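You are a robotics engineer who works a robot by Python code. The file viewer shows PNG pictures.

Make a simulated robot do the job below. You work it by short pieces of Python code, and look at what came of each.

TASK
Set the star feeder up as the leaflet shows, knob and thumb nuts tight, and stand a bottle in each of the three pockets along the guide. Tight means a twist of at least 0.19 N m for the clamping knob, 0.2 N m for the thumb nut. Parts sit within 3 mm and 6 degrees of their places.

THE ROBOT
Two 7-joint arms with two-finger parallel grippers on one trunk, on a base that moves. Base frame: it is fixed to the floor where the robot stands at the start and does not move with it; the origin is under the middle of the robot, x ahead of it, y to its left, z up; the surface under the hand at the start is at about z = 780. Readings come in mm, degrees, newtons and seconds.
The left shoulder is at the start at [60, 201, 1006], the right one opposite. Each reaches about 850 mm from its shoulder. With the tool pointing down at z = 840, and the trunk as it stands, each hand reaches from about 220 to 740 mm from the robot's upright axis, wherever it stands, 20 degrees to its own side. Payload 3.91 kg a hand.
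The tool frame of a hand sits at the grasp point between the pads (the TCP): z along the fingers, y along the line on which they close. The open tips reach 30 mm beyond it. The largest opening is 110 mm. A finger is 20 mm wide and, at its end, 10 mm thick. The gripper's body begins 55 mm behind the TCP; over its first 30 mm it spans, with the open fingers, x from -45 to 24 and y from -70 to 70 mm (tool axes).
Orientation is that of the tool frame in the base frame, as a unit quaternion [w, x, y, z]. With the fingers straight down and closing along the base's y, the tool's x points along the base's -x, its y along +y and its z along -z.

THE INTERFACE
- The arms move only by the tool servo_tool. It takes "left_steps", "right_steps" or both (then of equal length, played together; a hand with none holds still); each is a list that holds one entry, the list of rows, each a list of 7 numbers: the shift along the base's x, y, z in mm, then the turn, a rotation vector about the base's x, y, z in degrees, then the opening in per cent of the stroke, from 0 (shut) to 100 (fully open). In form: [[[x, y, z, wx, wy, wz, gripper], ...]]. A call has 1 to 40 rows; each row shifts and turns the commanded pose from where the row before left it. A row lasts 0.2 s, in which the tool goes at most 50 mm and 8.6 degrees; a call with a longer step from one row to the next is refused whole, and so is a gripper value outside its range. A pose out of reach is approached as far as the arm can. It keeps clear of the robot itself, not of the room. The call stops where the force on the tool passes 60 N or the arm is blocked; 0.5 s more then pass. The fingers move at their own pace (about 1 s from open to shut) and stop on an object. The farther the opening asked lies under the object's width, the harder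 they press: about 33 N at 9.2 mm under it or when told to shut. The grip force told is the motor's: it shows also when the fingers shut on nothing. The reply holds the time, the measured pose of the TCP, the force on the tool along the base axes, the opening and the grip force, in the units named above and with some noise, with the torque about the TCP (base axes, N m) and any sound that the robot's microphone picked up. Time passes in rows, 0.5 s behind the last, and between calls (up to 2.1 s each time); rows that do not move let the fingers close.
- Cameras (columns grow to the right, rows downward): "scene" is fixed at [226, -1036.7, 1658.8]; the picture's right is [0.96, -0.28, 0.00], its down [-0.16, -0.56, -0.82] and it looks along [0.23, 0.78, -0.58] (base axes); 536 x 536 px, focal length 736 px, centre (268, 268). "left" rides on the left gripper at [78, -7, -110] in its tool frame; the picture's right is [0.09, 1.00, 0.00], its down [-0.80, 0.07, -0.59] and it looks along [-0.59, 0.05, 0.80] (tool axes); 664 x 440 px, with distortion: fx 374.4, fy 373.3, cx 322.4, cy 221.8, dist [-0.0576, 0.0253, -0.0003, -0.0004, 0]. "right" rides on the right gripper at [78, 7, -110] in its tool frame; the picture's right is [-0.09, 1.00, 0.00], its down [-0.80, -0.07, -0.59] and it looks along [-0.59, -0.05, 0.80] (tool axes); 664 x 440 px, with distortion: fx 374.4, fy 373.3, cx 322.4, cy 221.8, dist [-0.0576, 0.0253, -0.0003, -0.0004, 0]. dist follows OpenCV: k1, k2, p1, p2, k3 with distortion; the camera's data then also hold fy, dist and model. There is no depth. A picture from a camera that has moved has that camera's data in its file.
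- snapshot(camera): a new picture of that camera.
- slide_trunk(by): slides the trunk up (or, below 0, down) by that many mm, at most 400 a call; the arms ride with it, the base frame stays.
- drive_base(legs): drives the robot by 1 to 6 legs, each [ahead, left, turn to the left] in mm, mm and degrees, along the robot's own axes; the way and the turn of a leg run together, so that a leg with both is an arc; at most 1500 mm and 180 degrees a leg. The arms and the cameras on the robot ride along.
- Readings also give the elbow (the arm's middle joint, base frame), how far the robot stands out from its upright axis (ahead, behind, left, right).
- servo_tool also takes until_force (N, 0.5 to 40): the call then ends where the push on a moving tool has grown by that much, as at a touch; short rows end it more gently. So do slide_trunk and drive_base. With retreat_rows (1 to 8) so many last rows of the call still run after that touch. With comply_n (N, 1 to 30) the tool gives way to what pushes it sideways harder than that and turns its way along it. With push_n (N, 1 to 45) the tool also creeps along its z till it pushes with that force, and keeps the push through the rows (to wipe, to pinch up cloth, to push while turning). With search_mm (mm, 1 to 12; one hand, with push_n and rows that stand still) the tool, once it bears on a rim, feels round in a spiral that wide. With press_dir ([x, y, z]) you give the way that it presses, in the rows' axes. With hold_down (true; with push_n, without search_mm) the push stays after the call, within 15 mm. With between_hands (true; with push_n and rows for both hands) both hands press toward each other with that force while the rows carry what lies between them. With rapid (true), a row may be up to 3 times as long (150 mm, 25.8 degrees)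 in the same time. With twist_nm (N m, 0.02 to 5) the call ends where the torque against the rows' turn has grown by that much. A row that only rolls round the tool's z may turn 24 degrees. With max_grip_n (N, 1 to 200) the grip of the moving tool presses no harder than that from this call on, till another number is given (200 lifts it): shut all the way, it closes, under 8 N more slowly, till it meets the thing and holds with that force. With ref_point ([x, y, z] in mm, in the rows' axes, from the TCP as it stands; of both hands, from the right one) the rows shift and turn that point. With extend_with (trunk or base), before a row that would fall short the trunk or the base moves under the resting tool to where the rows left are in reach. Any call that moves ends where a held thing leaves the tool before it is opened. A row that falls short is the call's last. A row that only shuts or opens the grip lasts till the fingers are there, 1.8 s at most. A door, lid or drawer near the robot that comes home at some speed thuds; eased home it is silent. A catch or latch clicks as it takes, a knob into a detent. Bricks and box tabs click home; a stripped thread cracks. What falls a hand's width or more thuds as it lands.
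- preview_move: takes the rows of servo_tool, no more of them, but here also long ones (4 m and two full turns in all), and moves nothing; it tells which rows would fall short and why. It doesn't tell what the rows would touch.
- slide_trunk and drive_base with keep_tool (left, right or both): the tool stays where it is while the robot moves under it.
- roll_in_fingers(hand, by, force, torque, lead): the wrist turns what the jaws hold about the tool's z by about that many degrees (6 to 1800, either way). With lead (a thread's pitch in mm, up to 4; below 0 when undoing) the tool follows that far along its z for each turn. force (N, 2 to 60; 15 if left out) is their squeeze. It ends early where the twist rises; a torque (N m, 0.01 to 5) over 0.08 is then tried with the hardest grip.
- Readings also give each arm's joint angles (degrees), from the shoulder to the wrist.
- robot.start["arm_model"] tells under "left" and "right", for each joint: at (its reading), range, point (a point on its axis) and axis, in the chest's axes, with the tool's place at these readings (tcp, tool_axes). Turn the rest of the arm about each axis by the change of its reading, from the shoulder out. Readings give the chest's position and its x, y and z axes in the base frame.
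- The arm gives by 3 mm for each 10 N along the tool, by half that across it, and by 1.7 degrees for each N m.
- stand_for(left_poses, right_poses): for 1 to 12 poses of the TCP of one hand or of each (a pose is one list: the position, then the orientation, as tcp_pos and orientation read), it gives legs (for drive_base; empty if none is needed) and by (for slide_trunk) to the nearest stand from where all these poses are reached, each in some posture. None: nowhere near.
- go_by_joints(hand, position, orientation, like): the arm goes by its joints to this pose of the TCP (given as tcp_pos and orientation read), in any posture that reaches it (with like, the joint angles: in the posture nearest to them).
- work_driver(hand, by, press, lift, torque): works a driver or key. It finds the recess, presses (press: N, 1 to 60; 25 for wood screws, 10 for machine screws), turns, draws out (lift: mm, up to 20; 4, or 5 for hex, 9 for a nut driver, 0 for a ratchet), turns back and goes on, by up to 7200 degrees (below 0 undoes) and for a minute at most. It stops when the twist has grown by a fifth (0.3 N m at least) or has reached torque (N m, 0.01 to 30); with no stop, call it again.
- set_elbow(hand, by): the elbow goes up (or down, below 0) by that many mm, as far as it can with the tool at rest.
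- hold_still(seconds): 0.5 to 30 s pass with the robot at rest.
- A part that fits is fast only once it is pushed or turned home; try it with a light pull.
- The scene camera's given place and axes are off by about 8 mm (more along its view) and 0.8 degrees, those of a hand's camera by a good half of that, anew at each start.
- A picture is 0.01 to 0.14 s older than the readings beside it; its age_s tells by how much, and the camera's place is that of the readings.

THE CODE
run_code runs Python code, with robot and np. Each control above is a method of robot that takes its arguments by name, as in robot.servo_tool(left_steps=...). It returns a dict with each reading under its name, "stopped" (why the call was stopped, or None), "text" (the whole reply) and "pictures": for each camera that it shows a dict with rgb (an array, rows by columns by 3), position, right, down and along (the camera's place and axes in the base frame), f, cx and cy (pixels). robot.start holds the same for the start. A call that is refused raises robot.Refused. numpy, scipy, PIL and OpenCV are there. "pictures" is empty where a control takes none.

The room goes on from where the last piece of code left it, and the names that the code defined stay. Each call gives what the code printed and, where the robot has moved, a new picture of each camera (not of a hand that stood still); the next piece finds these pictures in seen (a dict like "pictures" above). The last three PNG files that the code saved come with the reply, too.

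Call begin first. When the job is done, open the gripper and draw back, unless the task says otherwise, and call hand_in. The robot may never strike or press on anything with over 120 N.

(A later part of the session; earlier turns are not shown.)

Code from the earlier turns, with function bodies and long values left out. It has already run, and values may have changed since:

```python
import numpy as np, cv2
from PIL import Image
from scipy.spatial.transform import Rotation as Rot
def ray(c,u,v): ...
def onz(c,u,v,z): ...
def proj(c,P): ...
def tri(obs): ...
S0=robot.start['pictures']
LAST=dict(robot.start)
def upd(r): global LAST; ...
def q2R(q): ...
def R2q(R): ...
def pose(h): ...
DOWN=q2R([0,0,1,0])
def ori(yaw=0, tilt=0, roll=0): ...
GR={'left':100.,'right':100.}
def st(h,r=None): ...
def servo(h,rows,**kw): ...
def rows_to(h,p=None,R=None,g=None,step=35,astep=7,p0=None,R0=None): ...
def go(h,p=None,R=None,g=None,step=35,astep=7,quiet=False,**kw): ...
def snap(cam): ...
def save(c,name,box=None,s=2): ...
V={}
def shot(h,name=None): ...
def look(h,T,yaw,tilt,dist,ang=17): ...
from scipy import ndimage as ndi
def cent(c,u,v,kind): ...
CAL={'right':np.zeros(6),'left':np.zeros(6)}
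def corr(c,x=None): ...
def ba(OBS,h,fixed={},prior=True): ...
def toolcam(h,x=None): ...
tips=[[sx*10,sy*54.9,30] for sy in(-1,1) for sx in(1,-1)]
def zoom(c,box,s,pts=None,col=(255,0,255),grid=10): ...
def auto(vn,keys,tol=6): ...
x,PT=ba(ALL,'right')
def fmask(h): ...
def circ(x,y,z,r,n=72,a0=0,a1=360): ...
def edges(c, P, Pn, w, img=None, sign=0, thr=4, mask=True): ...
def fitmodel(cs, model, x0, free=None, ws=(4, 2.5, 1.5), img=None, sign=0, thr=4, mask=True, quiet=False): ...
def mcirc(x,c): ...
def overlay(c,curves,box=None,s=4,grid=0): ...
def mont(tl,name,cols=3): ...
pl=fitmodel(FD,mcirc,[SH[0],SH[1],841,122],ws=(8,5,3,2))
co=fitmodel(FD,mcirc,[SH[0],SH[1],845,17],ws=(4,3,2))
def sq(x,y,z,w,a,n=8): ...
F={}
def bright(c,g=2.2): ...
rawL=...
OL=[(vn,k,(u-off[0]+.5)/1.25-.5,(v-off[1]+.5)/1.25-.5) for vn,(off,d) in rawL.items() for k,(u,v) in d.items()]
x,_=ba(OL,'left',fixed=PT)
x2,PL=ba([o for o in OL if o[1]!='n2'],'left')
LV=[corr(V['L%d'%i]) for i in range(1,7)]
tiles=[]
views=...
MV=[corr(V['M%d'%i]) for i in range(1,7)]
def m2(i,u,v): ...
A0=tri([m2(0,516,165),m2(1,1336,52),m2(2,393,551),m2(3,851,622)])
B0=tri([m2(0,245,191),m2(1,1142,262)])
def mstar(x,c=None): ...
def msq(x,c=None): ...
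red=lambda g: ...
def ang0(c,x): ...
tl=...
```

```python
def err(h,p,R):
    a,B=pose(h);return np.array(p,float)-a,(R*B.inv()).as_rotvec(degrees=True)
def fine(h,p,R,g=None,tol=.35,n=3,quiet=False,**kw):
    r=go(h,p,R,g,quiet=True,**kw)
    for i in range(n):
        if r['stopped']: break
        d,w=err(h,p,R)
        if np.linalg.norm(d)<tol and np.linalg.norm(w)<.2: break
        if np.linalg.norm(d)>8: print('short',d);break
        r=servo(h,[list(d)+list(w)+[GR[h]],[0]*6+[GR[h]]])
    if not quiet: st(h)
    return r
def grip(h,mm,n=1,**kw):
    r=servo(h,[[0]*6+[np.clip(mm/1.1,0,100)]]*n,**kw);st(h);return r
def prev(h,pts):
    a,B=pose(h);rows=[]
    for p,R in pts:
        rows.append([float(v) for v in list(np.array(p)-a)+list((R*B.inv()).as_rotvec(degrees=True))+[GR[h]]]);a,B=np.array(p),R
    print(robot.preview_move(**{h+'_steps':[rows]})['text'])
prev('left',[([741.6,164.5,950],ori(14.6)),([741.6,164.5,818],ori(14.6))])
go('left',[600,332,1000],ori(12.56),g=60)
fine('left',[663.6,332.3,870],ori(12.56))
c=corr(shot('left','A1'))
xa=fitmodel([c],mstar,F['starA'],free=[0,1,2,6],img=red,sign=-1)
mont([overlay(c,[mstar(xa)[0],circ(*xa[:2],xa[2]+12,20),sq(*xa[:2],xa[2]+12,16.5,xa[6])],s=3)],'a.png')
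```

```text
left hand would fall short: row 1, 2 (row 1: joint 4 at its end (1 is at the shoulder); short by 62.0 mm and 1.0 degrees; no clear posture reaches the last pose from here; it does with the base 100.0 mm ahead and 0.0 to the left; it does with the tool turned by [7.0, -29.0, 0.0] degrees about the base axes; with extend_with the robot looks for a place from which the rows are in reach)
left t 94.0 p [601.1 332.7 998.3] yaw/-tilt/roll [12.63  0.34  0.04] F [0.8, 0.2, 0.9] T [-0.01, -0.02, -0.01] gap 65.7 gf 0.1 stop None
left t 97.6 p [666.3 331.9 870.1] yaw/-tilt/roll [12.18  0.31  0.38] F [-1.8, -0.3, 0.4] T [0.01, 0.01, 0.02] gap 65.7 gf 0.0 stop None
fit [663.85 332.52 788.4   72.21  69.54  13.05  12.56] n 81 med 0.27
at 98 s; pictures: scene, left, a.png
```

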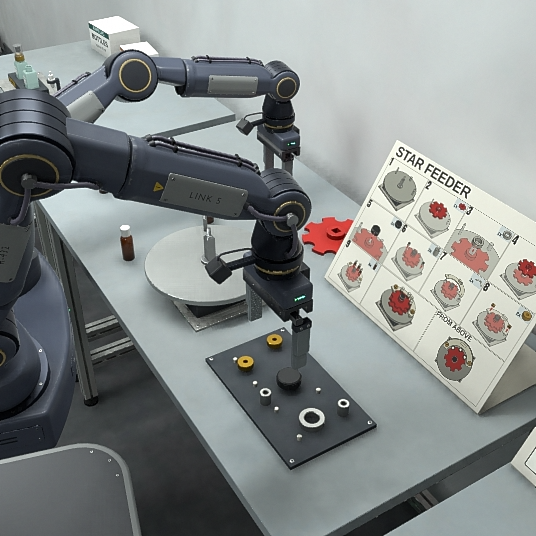

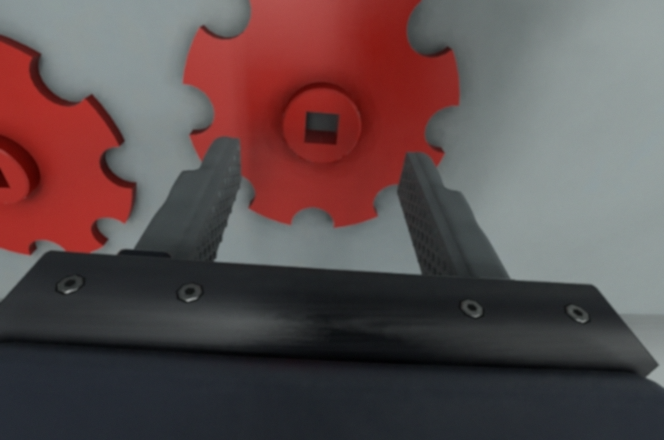

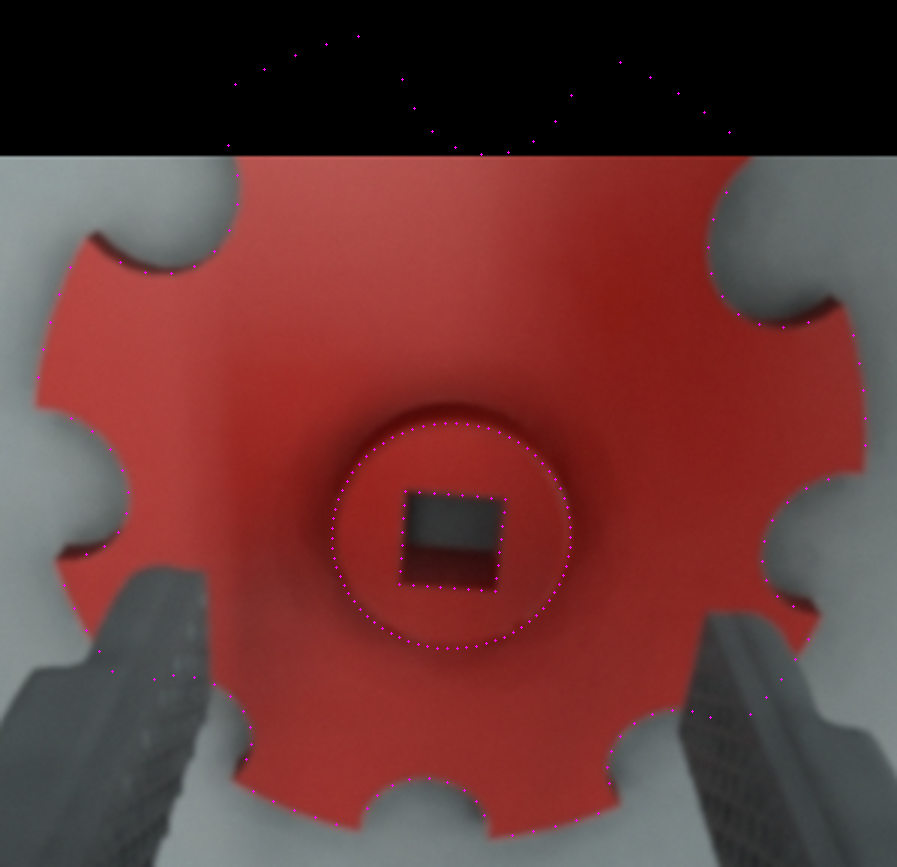

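```python
for d in ([0,0,0],[-1,0,0],[-1,0,0],[-1,0,0],[0,0,0],[1,0,0],[1,0,0],[-1,0,0]):
    servo('left',[d+[0,0,0,GR['left']]]);st('left')
print(LAST['text'])
c=S0['right'];c['h']='right';c=corr(c)
print(onz(c,0,82,780),onz(c,180,0,780))
```

```text
left t 97.9 p [666.4 331.9 870.2] yaw/-tilt/roll [12.17  0.19  0.37] F [-0.2, -0.4, 0.0] T [0.0, 0.02, -0.01] gap 65.7 gf 0.1 stop None
left t 98.3 p [664.3 333.4 871.2] yaw/-tilt/roll [12.17  0.19  0.37] F [0.4, 0.5, -0.3] T [0.04, 0.01, 0.02] gap 65.7 gf 0.1 stop None
left t 98.8 p [662.3 332.2 870.5] yaw/-tilt/roll [12.17  0.19  0.37] F [0.0, 0.2, -0.3] T [-0.03, 0.01, 0.03] gap 65.7 gf 0.1 stop None
left t 99.5 p [661.1 333.8 870.4] yaw/-tilt/roll [12.29  0.08  0.35] F [-0.2, 0.8, 0.6] T [-0.01, 0.01, 0.0] gap 65.7 gf 0.1 stop None
left t 99.8 p [661.1 332.8 870.4] yaw/-tilt/roll [12.4   0.19  0.37] F [0.4, 0.1, 0.5] T [0.0, 0.03, 0.0] gap 65.7 gf 0.0 stop None
left t 100.1 p [661.1 332.8 870.4] yaw/-tilt/roll [12.4   0.19  0.37] F [0.3, -0.5, 0.3] T [0.0, -0.04, 0.0] gap 65.7 gf 0.0 stop None
left t 100.6 p [663.4 333.2 869.2] yaw/-tilt/roll [12.4   0.32  0.27] F [-0.4, -0.2, 0.2] T [0.02, 0.03, -0.01] gap 65.7 gf 0.1 stop None
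left t 101.0 p [662.3 332.5 870.2] yaw/-tilt/roll [12.4   0.19  0.37] F [-0.4, -0.7, 1.1] T [-0.02, 0.02, 0.02] gap 65.7 gf 0.1 stop None
time: 101.0
left_tcp_pos: [662.3, 332.5, 870.2]
left_orientation: [-0.002, -0.108, 0.994, 0.003]
left_contact_force: [-0.4, -0.7, 1.1]
left_ft_torque: [-0.02, 0.02, 0.02]
left_finger_gap: 65.7
left_grip_force: 0.1
left_joint angles: [9.9, 62.7, 2.3, 35.5, -22.5, 79.5, 7.1]
left_elbow: [355.7, 303.7, 1133.1]
right_tcp_pos: [469.4, -280.1, 969.9]
right_orientation: [-0.001, -0.126, 0.992, 0.0]
right_contact_force: [-0.6, 0.1, 0.5]
right_ft_torque: [0.0, 0.01, -0.05]
right_finger_gap: 109.8
right_grip_force: 0.0
right_joint angles: [-4.2, 21.5, -8.5, 92.9, -18.6, 65.7, -10.4]
right_elbow: [181.2, -298.8, 1303.8]
left joints allow a turn about the tool's z of: [180.0, -170.0]
trunk travel left (down, up): [-450.0, 140.0]
robot x, y, heading: [-3.9, -0.8, 0.0]
stands out: [711.0, 287.0, 392.0, 361.0]
chest position: [2.2, -1.0, 1005.6]
chest axes: [[1.0, 0.0, -0.0025], [0.0, 1.0, -0.0001], [0.0025, 0.0001, 1.0]]
[ 390.64 -430.59  780.  ] [ 331.56 -205.23  780.  ]
at 101 s; pictures: scene
```

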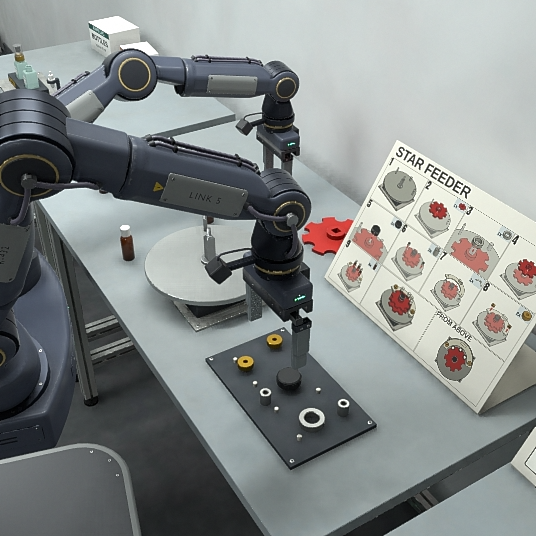

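```python
EST={h:pose(h) for h in('left','right')}
EST['left']=(np.array([662.3,332.8,870.2]),pose('left')[1])
def sync(h): EST[h]=pose(h)
def servo(h,rows,gain=.3,**kw):
    rows=[[float(x) for x in r] for r in rows]
    r=upd(robot.servo_tool(**{h+'_steps':[rows]},**kw)); GR[h]=rows[-1][6]
    p,R=EST[h]
    for w in rows: p=p+w[:3];R=Rot.from_rotvec(w[3:6],degrees=True)*R
    a,B=pose(h)
    special=any(k in kw for k in('push_n','comply_n','ref_point'))
    if r['stopped'] or special or np.linalg.norm(a-p)>4: EST[h]=(a,B)
    else: EST[h]=(p+gain*(a-p),Rot.from_rotvec(gain*(B*R.inv()).as_rotvec())*R)
    return r
def go(h,p=None,R=None,g=None,step=35,astep=7,quiet=False,settle=1,**kw):
    rows=rows_to(h,p,R,g,step,astep,*EST[h])
    if settle and 'until_force' not in kw: rows+=[[0]*6+[rows[-1][6]]]*settle
    for i in range(0,len(rows),40):
        r=servo(h,rows[i:i+40],**kw)
        if r['stopped']: break
    if not quiet: st(h)
    return r
def extra(r):
    skip=('time','left_','right_','trunk travel','robot x','stands out','chest ','left joints','right joints')
    t=[l for l in r['text'].split('\n') if not l.startswith(skip)]
    if t: print('  >>',' | '.join(t))
R=ori(12.56)
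go('left',[663.8,332.5,828],R,g=52)
r=go('left',[663.8,332.5,812],R,step=1.5,until_force=3);extra(r)
```

```text
left t 102.0 p [663.4 334.1 829. ] yaw/-tilt/roll [12.29 -0.24  0.09] F [0.1, -0.7, -0.2] T [0.01, 0.02, 0.0] gap 57.3 gf 0.0 stop None
left t 104.3 p [664.9 331.9 817.6] yaw/-tilt/roll [12.63  0.13 -0.1 ] F [0.4, -0.2, 0.4] T [-0.03, -0.02, 0.01] gap 57.3 gf 0.0 stop stopped in row 9 (left hand): the force on the tool changed by as much as was asked; the commanded pose now lies on the row's line, as far along as the tool got
  >> stopped in row 9 (left hand): the force on the tool changed by as much as was asked; the commanded pose now lies on the row's line, as far along as the tool got
at 104 s; pictures: scene, left
```

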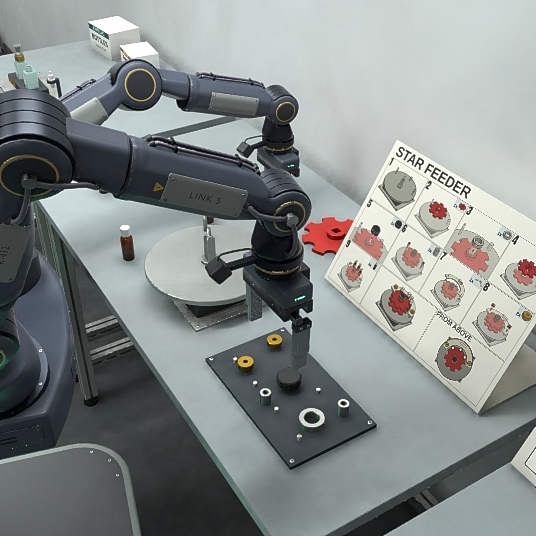

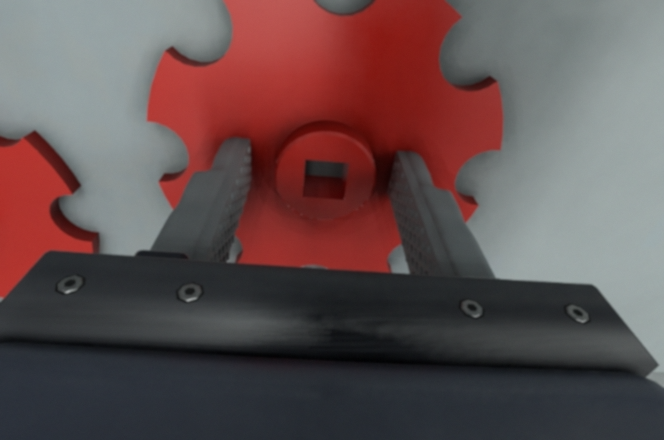

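```python
def servo(h,rows,gain=.3,**kw):
    rows=[[float(x) for x in r] for r in rows]
    r=upd(robot.servo_tool(**{h+'_steps':[rows]},**kw)); GR[h]=rows[-1][6]
    p0,R0=EST[h];p,R=p0,R0
    for w in rows: p=p+w[:3];R=Rot.from_rotvec(w[3:6],degrees=True)*R
    a,B=pose(h)
    special=any(k in kw for k in('push_n','comply_n','ref_point'))
    if r['stopped'] and "row's line" in r['stopped'] and not special and np.linalg.norm(p-p0)>.1 and (R*R0.inv()).magnitude()<.02:
        u=(p-p0)/np.linalg.norm(p-p0);EST[h]=(p0+u*((a-p0)@u),R0)
    elif r['stopped'] or special or np.linalg.norm(a-p)>4: EST[h]=(a,B)
    else: EST[h]=(p+gain*(a-p),Rot.from_rotvec(gain*(B*R.inv()).as_rotvec())*R)
    return r
EST['left']=(np.array([663.9,332.5,817.6]),ori(12.56))
go('left',[663.9,332.5,818.8])
r=grip('left',0);extra(r)
r=go('left',[663.9,332.5,860],step=10,settle=3);extra(r)
def intool(h,c):
    # camera expressed in tool frame, but with z up (x,y flipped like base at yaw 0)
    t=toolcam(h);d=dict(c)
    for k in('position','right','down','along'): d[k]=DOWN.apply(t[k])
    return d
c=intool('left',shot('left','A2'));c.pop('h')
xa=fitmodel([c],mstar,[0,0,-30.8,*F['starA'][3:6],0],free=[0,1,2,6],img=red,sign=-1)
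xs=fitmodel([c],msq,[*xa[:2],xa[2]+12,16.5,0],free=[0,1,3,4],img=red,sign=1)
mont([overlay(c,[mstar(xa)[0],circ(*xa[:2],xa[2]+12,20),msq(xs)[0]],s=3)],'a.png')
```

```text
left t 104.8 p [665.  332.7 818.8] yaw/-tilt/roll [12.63  0.01 -0.11] F [-0.3, 0.4, 0.3] T [-0.01, 0.01, 0.04] gap 57.3 gf 0.0 stop None
left t 105.8 p [665.2 332.6 819.2] yaw/-tilt/roll [12.63  0.11  0.01] F [0.2, 0.6, -0.1] T [0.06, -0.03, 0.02] gap 39.1 gf 32.9 stop None
left t 107.8 p [664.6 331.  859.6] yaw/-tilt/roll [12.63  0.23  0.03] F [-0.5, 0.8, 0.2] T [-0.01, 0.0, 0.0] gap 0.0 gf 18.9 stop stopped in row 8 (left hand): the held thing left the tool; the commanded pose is now the measured one
  >> stopped in row 8 (left hand): the held thing left the tool; the commanded pose is now the measured one
fit [  0.63   2.11 -31.13  72.21  69.54  13.05   1.26] n 2 med 0.0
fit [ -1.25 -72.19 -19.13 166.88   3.7 ] n 1 med 0.0
at 108 s; pictures: scene, left
```

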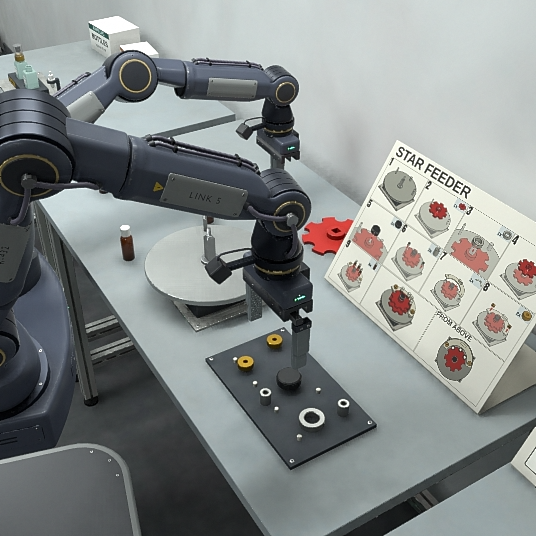

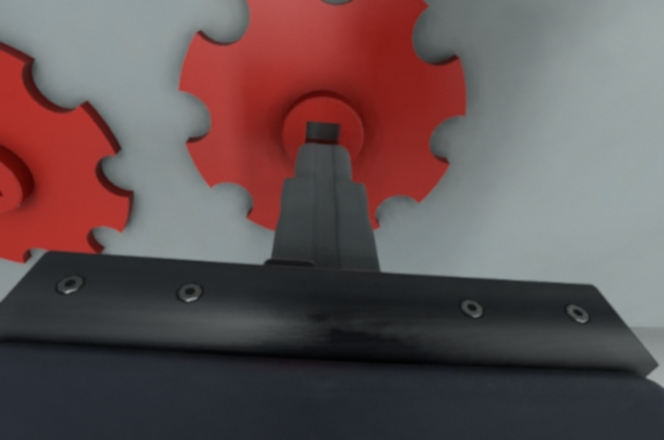

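```python
grip('left',60)
c=corr(shot('left','A3'))
xa=fitmodel([c],mstar,F['starA'],free=[0,1,2,6],img=red,sign=-1,ws=(6,4,2))
c2=corr(V['leaf4']) if 'h' in V['leaf4'] else corr(dict(V['leaf4'],h='right'))
xb=F['starB']
mont([overlay(c,[mstar(xa)[0],circ(*xa[:2],xa[2]+12,20),sq(*xa[:2],xa[2]+12,16.5,xa[6])],s=3),zoom(c2,(530,0,664,110),7,grid=0),zoom(corr(V['fd5']),(10,90,100,170),9,grid=0),zoom(corr(V['fd6']),(180,170,260,230),9,grid=0)],'a.png',2)
```

```text
left t 109.0 p [663.8 331.8 861.9] yaw/-tilt/roll [12.63  0.35 -0.08] F [0.2, -0.2, 0.2] T [0.0, 0.01, 0.02] gap 60.1 gf 0.0 stop None
fit [664.44 331.13 786.38  72.21  69.54  13.05  12.54] n 81 med 0.24
at 109 s; pictures: scene, left, a.png
```

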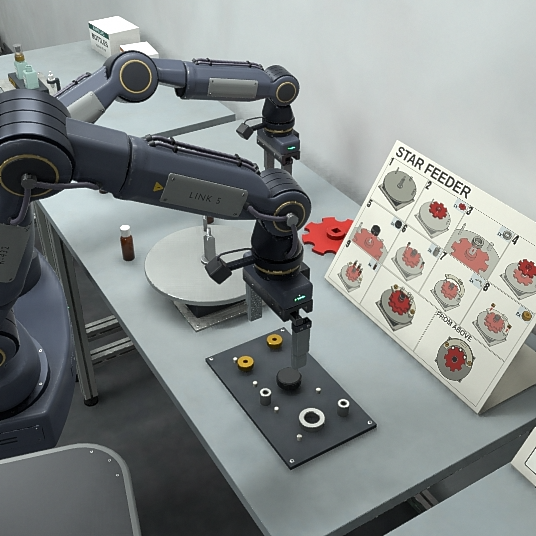

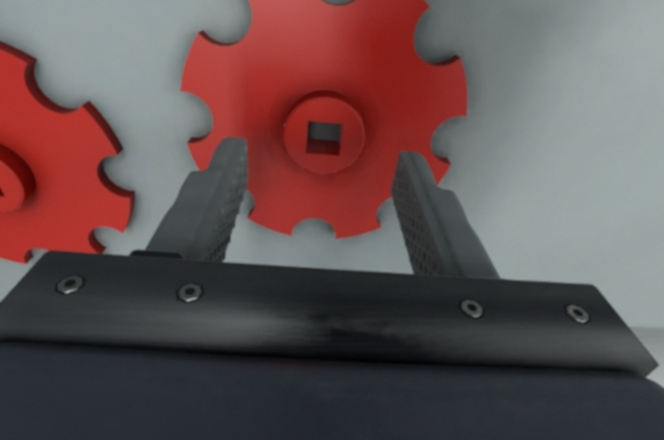

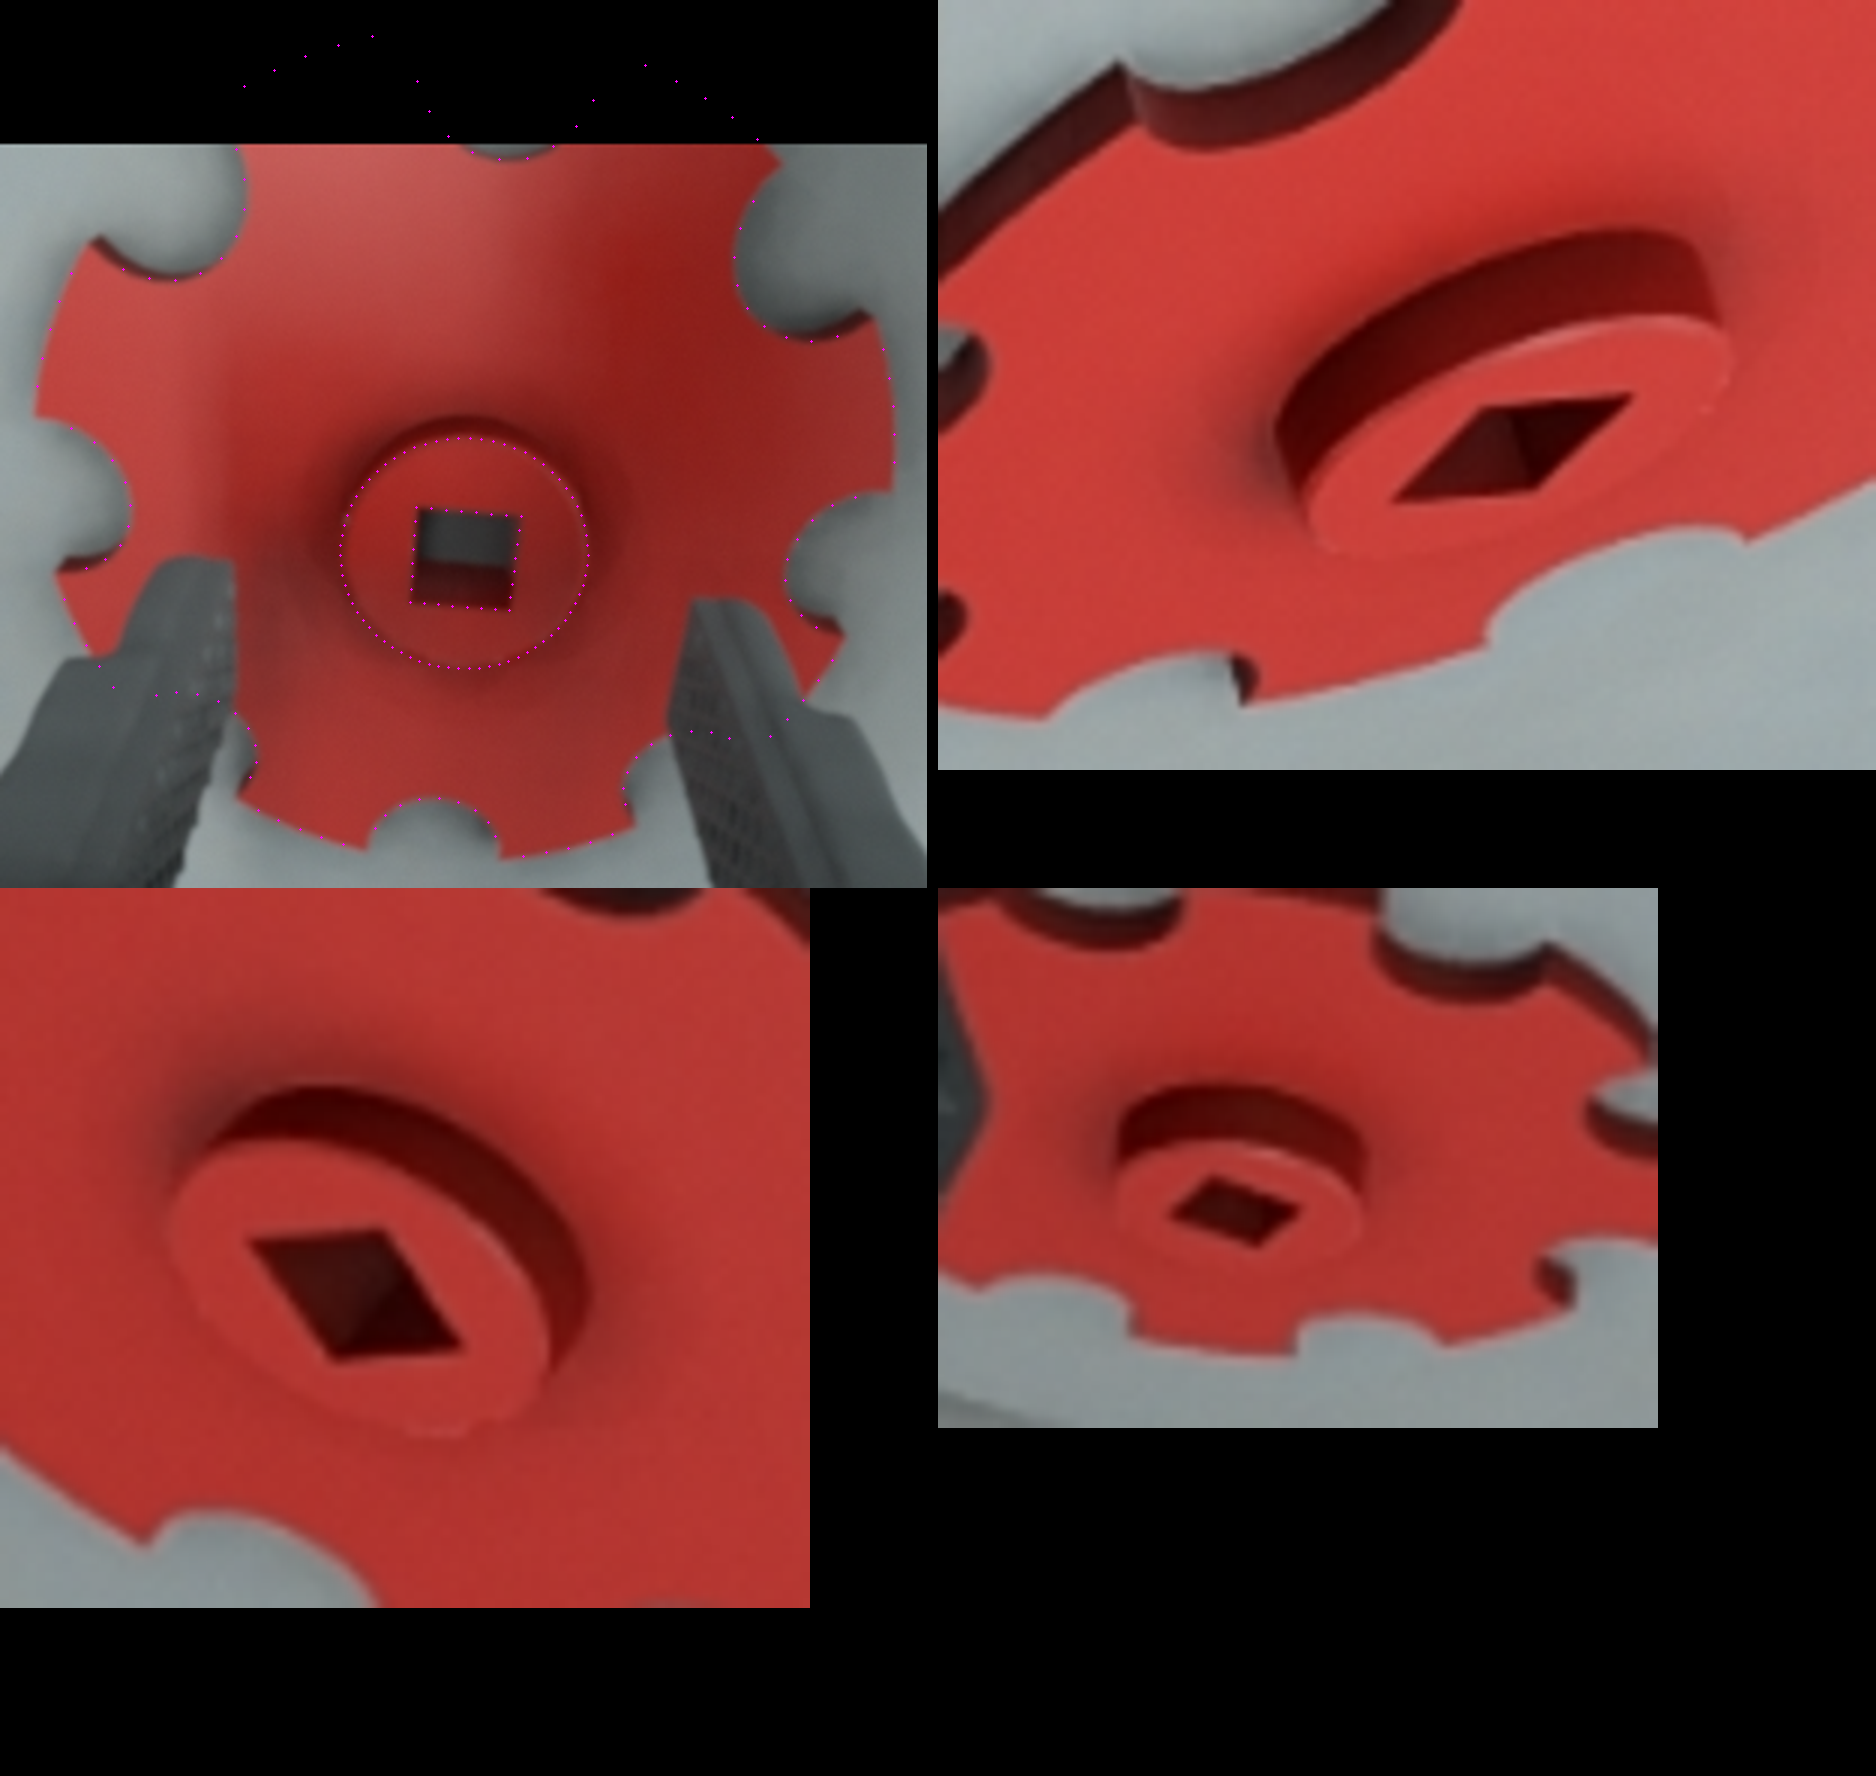

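```python
R=ori(12.56)
go('left',[664.2,331.6,828],R,g=50)
r=go('left',[664.2,331.6,810],R,step=1.5,until_force=5);extra(r)
def starhand(h,name=None,z0=-30,x0=(0,0),a0=0,quiet=False):
    c=intool(h,shot(h,name));c.pop('h')
    xa=fitmodel([c],mstar,[*x0,z0,*F['starA'][3:6],a0],free=[0,1,2,6],img=red,sign=-1,ws=(8,5,3,2),quiet=quiet)
    return c,xa
c,xa=starhand('left');t1=overlay(c,[mstar(xa)[0]],box=(130,0,530,280),s=2)
r=grip('left',0,n=3);extra(r)
c,xa=starhand('left');t2=overlay(c,[mstar(xa)[0]],box=(130,0,530,280),s=2)
tl=[t1,t2]
for i in range(2):
    r=servo('left',[[0,0,1,0,0,0,0]]*3+[[0]*7]*3);st('left');extra(r)
    c,xa=starhand('left',z0=xa[2]);tl.append(overlay(c,[mstar(xa)[0]],box=(130,0,530,280),s=2))
mont(tl,'a.png',2)
```

```text
left t 110.0 p [663.3 331.1 826.5] yaw/-tilt/roll [12.52  0.02 -0.23] F [-0.2, -0.1, -0.3] T [0.03, -0.01, 0.0] gap 54.9 gf 0.1 stop None
left t 112.6 p [664.1 332.3 819. ] yaw/-tilt/roll [12.63 -0.13  0.1 ] F [0.2, -0.5, 0.8] T [-0.03, 0.01, -0.03] gap 54.9 gf 0.1 stop stopped in row 10 (left hand): the force on the tool changed by as much as was asked; the commanded pose now lies on the row's line, as far along as the tool got
  >> stopped in row 10 (left hand): the force on the tool changed by as much as was asked; the commanded pose now lies on the row's line, as far along as the tool got
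fit [  0.22  -0.07 -30.45  72.21  69.54  13.05  -0.18] n 72 med 0.38
left t 113.7 p [663.7 331.5 818.2] yaw/-tilt/roll [12.63 -0.03  0.23] F [-0.3, -0.9, 0.4] T [0.02, -0.08, 0.0] gap 39.1 gf 33.0 stop None
fit [  0.53   0.17 -30.37  72.21  69.54  13.05  -0.26] n 68 med 0.37
left t 115.4 p [663.7 331.  820.7] yaw/-tilt/roll [12.63  0.22  0.14] F [0.7, 0.4, -0.9] T [0.01, -0.02, 0.03] gap 39.1 gf 33.3 stop None
fit [  0.54   0.17 -30.39  72.21  69.54  13.05  -0.24] n 68 med 0.37
left t 116.7 p [663.  331.3 823.4] yaw/-tilt/roll [12.63  0.22  0.14] F [-1.0, 0.6, -1.9] T [0.0, -0.01, -0.01] gap 39.1 gf 32.9 stop None
fit [  0.54   0.16 -30.34  72.21  69.54  13.05  -0.27] n 68 med 0.35
at 117 s; pictures: scene, left, a.png
```

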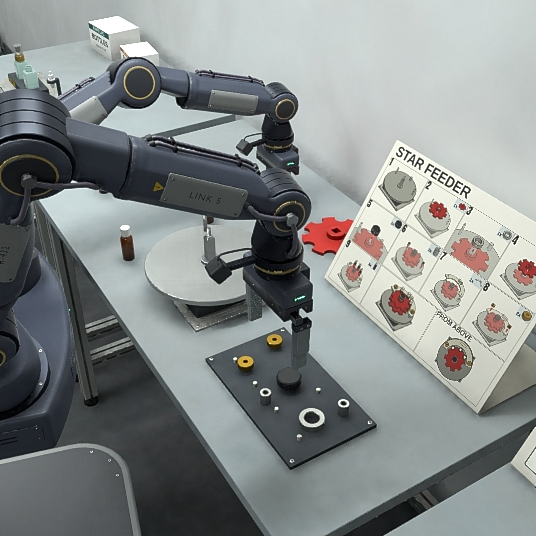

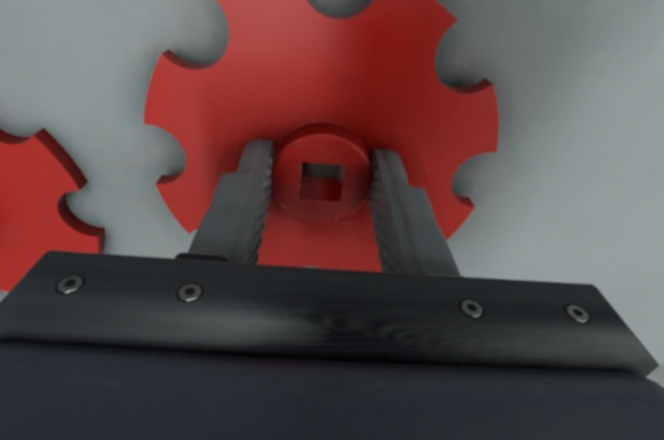

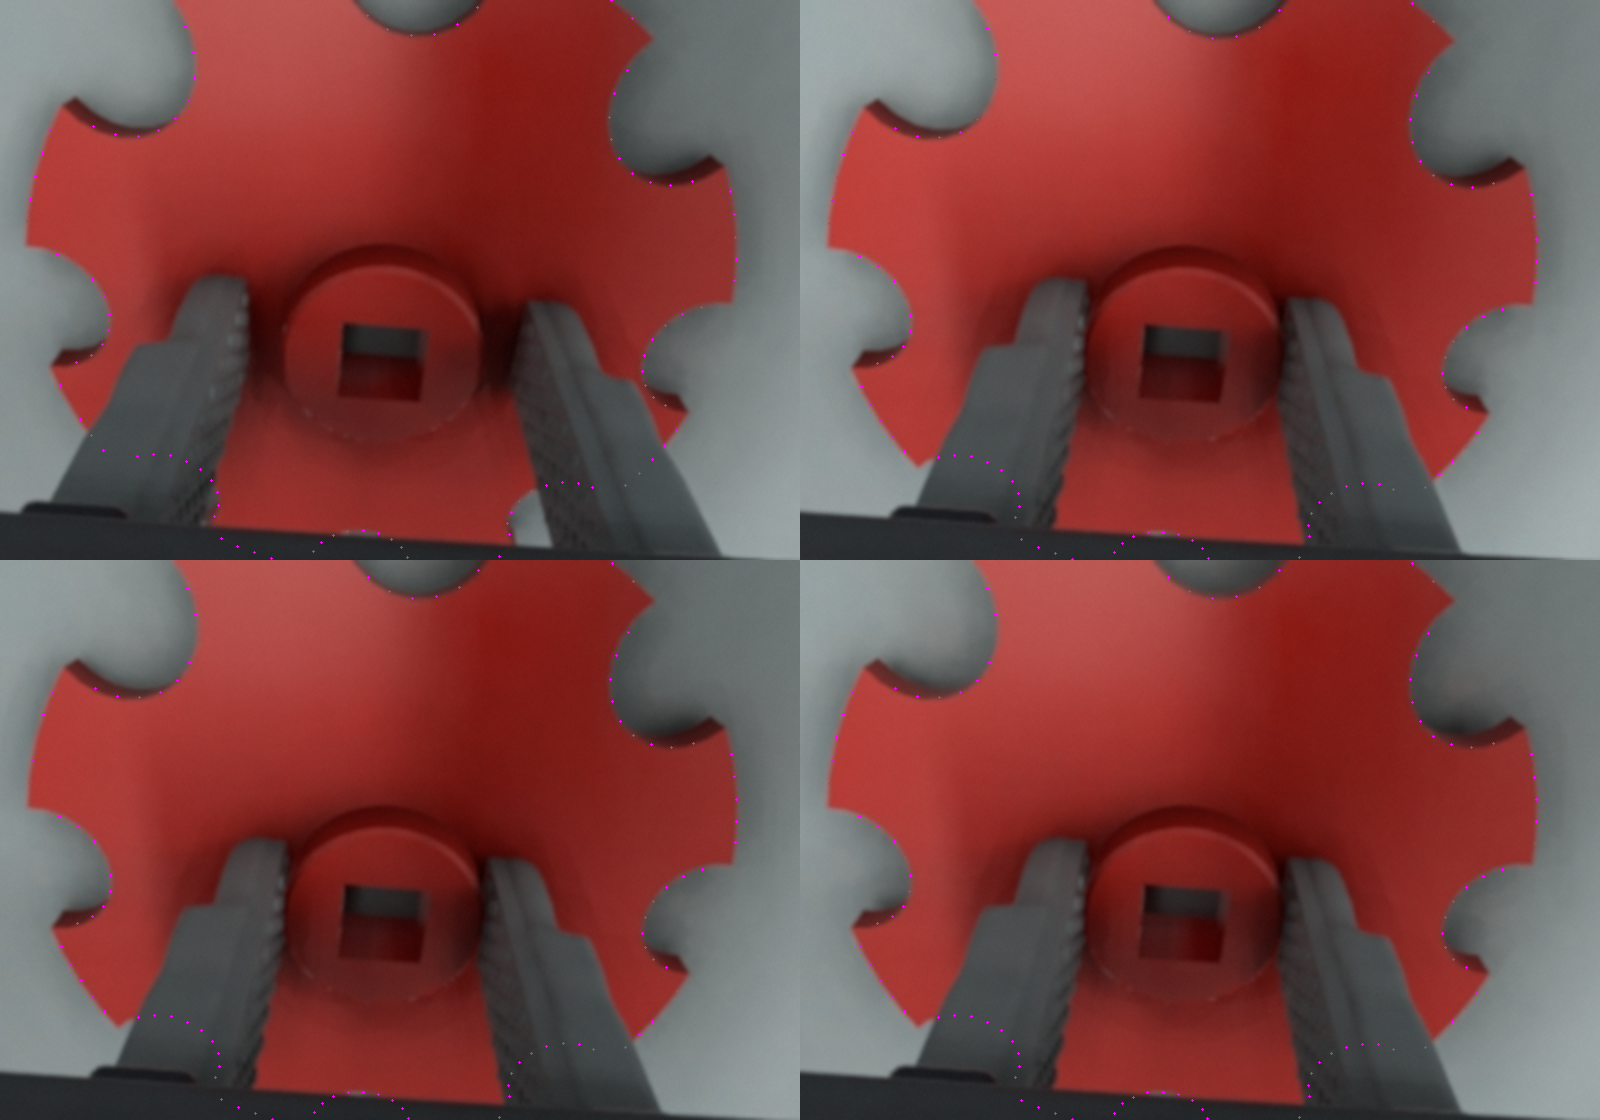

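```python
for dz,stp in((8,2),(16,4),(30,8)):
    r=go('left',EST['left'][0]+[0,0,dz],step=stp,settle=3);extra(r)
    c,xa=starhand('left',z0=xa[2])
    if r['stopped'] or abs(xa[2]+30.4)>1.5: break
```

```text
left t 118.2 p [663.6 332.2 831.6] yaw/-tilt/roll [12.63  0.22  0.14] F [-0.7, 0.2, -2.0] T [-0.01, 0.0, -0.01] gap 39.1 gf 32.5 stop None
fit [  0.56   0.15 -30.4   72.21  69.54  13.05  -0.3 ] n 68 med 0.4
left t 119.7 p [664.9 330.7 850.1] yaw/-tilt/roll [12.63  0.1   0.13] F [0.6, 0.3, -1.4] T [-0.02, -0.03, 0.02] gap 39.1 gf 32.3 stop None
fit [  0.59   0.14 -30.46  72.21  69.54  13.05  -0.32] n 68 med 0.44
left t 121.2 p [662.7 331.8 878.5] yaw/-tilt/roll [12.63  0.22  0.14] F [-0.4, -0.5, -1.8] T [-0.01, 0.01, -0.01] gap 39.1 gf 32.9 stop None
fit [  0.59   0.12 -30.51  72.21  69.54  13.05  -0.4 ] n 68 med 0.38
at 121 s; pictures: scene, left
```

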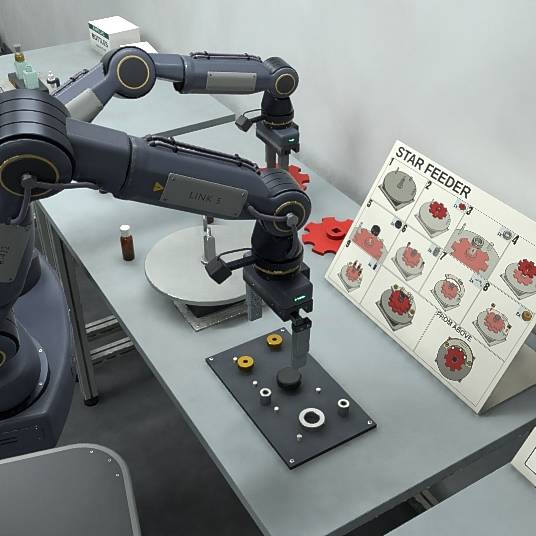

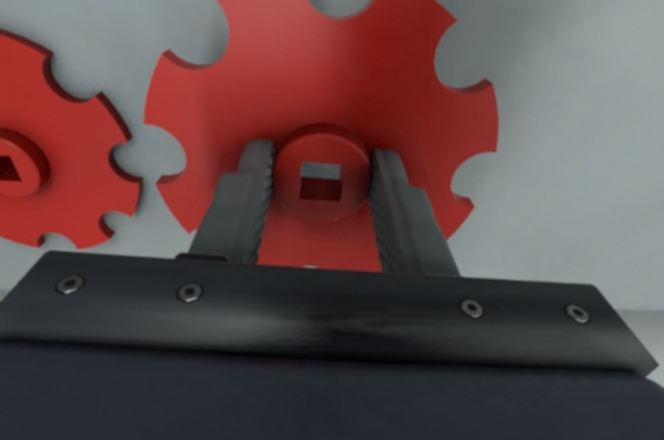

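```python
def glide(h,p=None,R=None,g=None,v=22,av=5,quiet=False,settle=1,**kw):
    a,B=EST[h]
    d=np.zeros(3) if p is None else np.array(p,float)-a
    w=np.zeros(3) if R is None else (R*B.inv()).as_rotvec(degrees=True)
    n=int(max(3,np.ceil(1.57*np.linalg.norm(d)/v),np.ceil(1.57*np.linalg.norm(w)/av),np.sqrt(np.linalg.norm(d))*.8))
    n=min(n,39)
    s=np.diff((1-np.cos(np.linspace(0,np.pi,n+1)))/2);g=GR[h] if g is None else g
    rows=[list(d*k)+list(w*k)+[g] for k in s]+[[0]*6+[g]]*settle
    r=servo(h,rows,**kw)
    if not quiet: st(h)
    extra(r)
    if r['stopped']: raise RuntimeError(r['stopped'])
    return r
glide('left',[655,320,968])
c,xa=starhand('left')
glide('left',[570,130,968],ori(14.6))
SHL=(PT['sh'][:2]+PL['sh'][:2])/2
glide('left',[SHL[0]-.5,SHL[1],965],ori(15))
c,xa=starhand('left')
c=corr(shot('left','A4'))
mont([overlay(c,[circ(*pl),circ(*PT['rest'],6,16),circ(*PT['stL'],4,16),circ(*PT['stR'],4,16),circ(*PT['sh'],4,16)],box=(0,0,664,300),s=2)],'a.png')
```

```text
left t 123.2 p [654.9 318.8 969.3] yaw/-tilt/roll [12.63  0.22  0.14] F [-0.6, -0.5, -2.5] T [0.01, -0.01, 0.0] gap 39.1 gf 33.1 stop None
fit [  0.68  -0.01 -30.48  72.21  69.54  13.05  -0.15] n 59 med 0.45
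left t 126.8 p [569.9 130.8 966.4] yaw/-tilt/roll [14.71 -0.21 -0.14] F [-0.2, -0.2, -2.1] T [0.01, 0.01, -0.03] gap 39.1 gf 32.6 stop None
left t 129.4 p [450.7  80.4 965. ] yaw/-tilt/roll [14.59 -0.21 -0.14] F [0.8, 0.0, -1.7] T [0.02, -0.01, -0.01] gap 39.1 gf 32.2 stop None
fit [  0.67   0.12 -30.52  72.21  69.54  13.05  -0.2 ] n 68 med 0.44
at 129 s; pictures: scene, left, a.png
```

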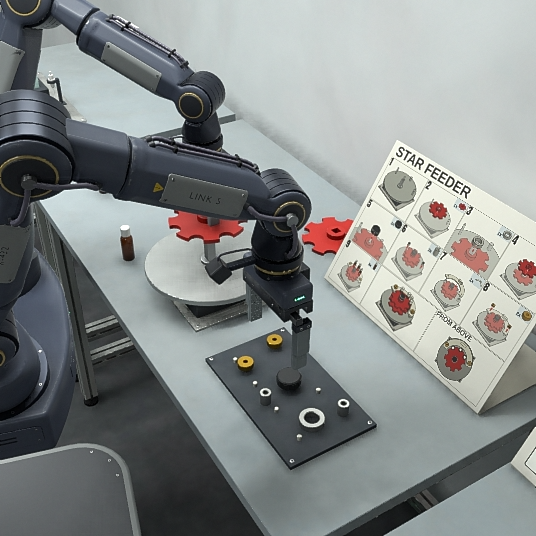

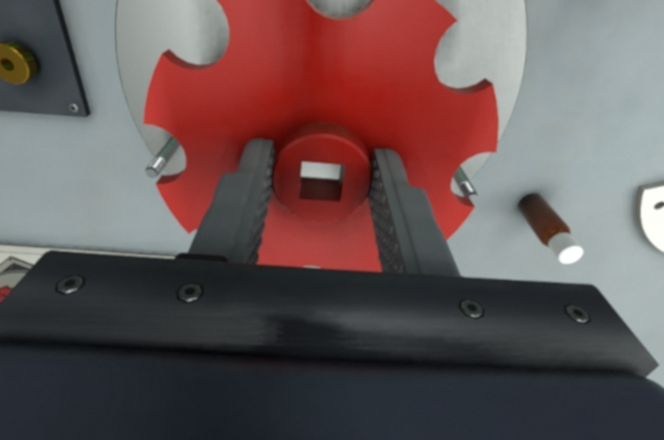

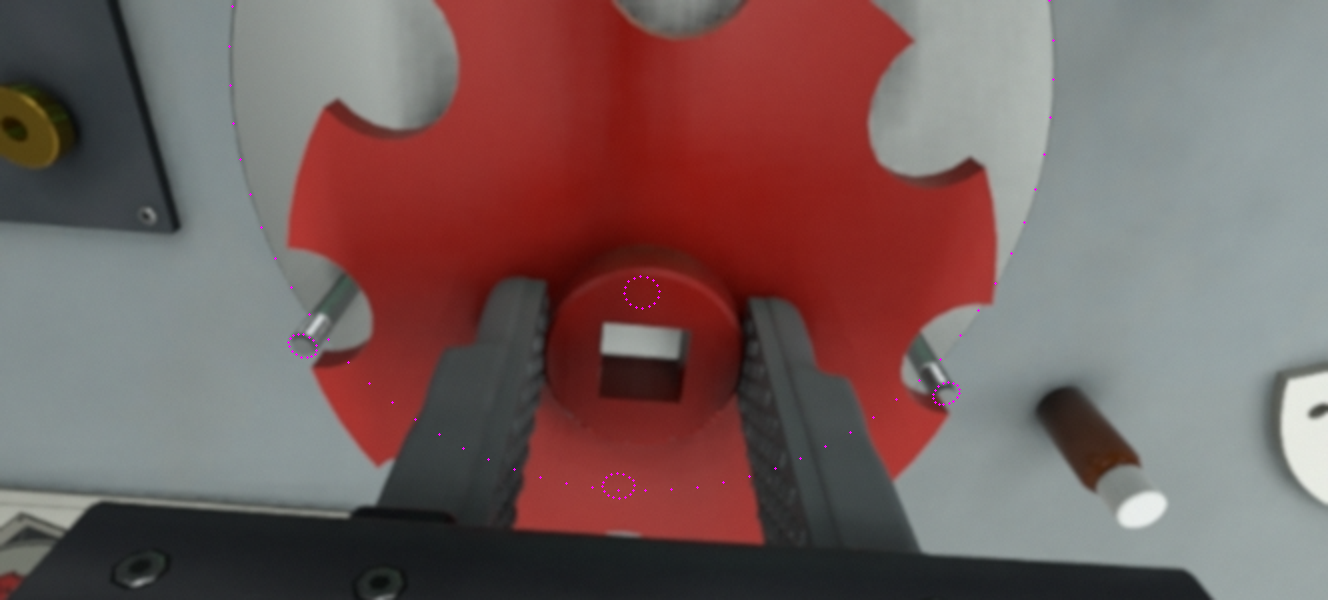

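```python
R=ori(14.8)
glide('left',[451.2,80.0,958],R)
r=go('left',[451.2,80.0,936],step=3,until_force=4);extra(r)
c=shot('left');t1=zoom(c,(220,100,420,260),4,grid=0)
if not r['stopped']:
    r=go('left',[451.2,80.0,915],step=1.5,until_force=4);extra(r)
c=shot('left');t2=zoom(c,(220,100,420,260),4,grid=0)
mont([t1,t2],'a.png')
```

```text
left t 130.3 p [451.1  81.2 960.2] yaw/-tilt/roll [14.71 -0.21 -0.14] F [-0.6, 0.3, -1.1] T [0.04, -0.02, -0.01] gap 39.1 gf 32.7 stop None
left t 132.2 p [452.2  79.4 936.1] yaw/-tilt/roll [14.71 -0.21 -0.14] F [1.0, -0.6, -1.8] T [-0.01, 0.01, -0.03] gap 39.1 gf 33.1 stop None
left t 134.0 p [452.   79.3 930.3] yaw/-tilt/roll [14.7  -0.1  -0.13] F [-0.5, 0.3, -1.0] T [0.0, 0.06, 0.0] gap 39.1 gf 32.8 stop stopped in row 6 (left hand): the force on the tool changed by as much as was asked; the commanded pose now lies on the row's line, as far along as the tool got
  >> stopped in row 6 (left hand): the force on the tool changed by as much as was asked; the commanded pose now lies on the row's line, as far along as the tool got
at 134 s; pictures: scene, left, a.png
```

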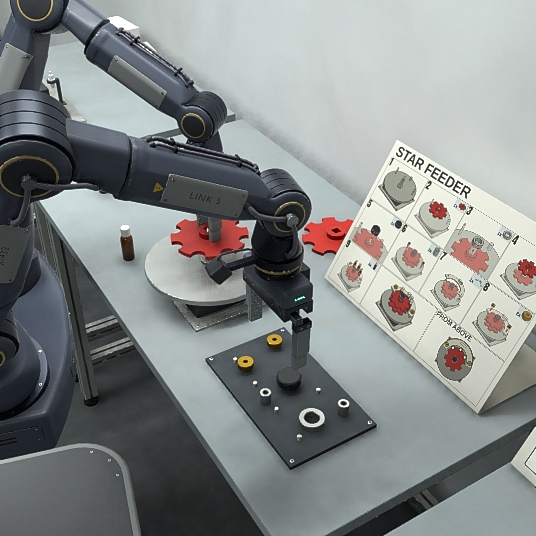

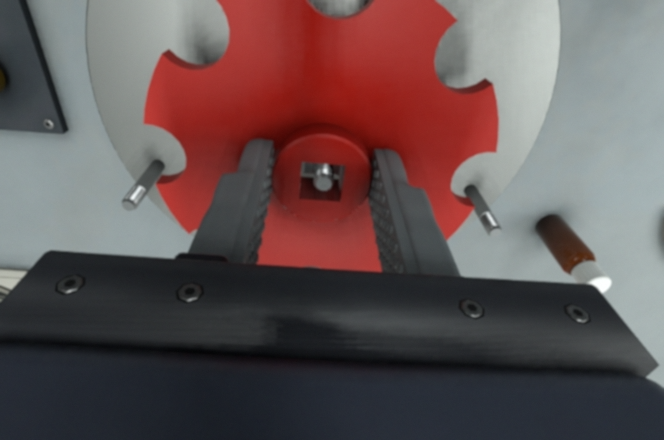

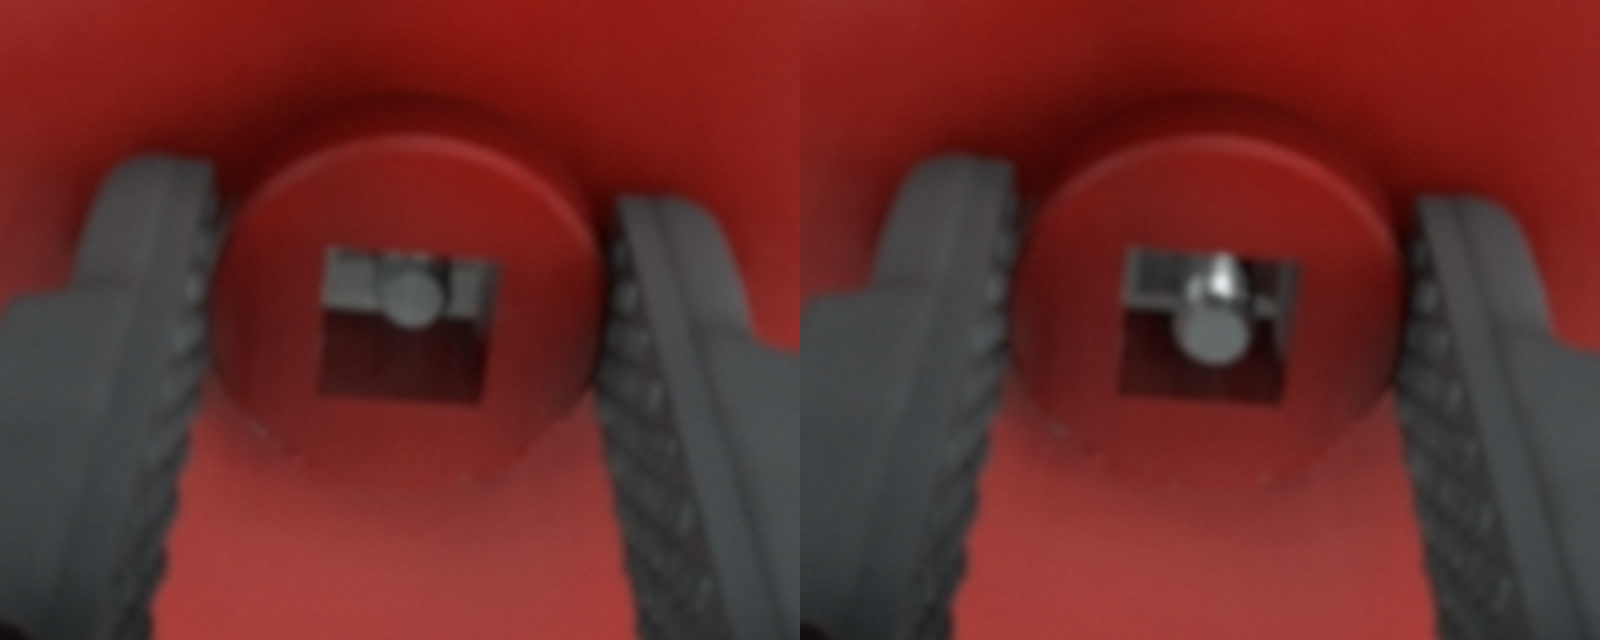

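```python
c=intool('left',shot('left'))
print(onz(c,322.6,184,913.7-930.3), onz(c,321.3,181.2,-18.5))
r=go('left',[450.8,80.5,931],quiet=True)
r=go('left',[450.8,80.5,915],step=1.2,until_force=7);extra(r)
c,xa=starhand('left')
```

```text
[  0.23   0.78 -16.6 ] [  0.14   0.26 -18.5 ]
left t 137.6 p [451.3  80.3 917. ] yaw/-tilt/roll [14.59 -0.08 -0.24] F [-1.1, -2.7, -0.7] T [-0.08, 0.03, -0.04] gap 39.1 gf 32.9 stop None
fit [  0.56   0.15 -30.52  72.21  69.54  13.05  -0.29] n 68 med 0.52
at 138 s; pictures: scene, left
```

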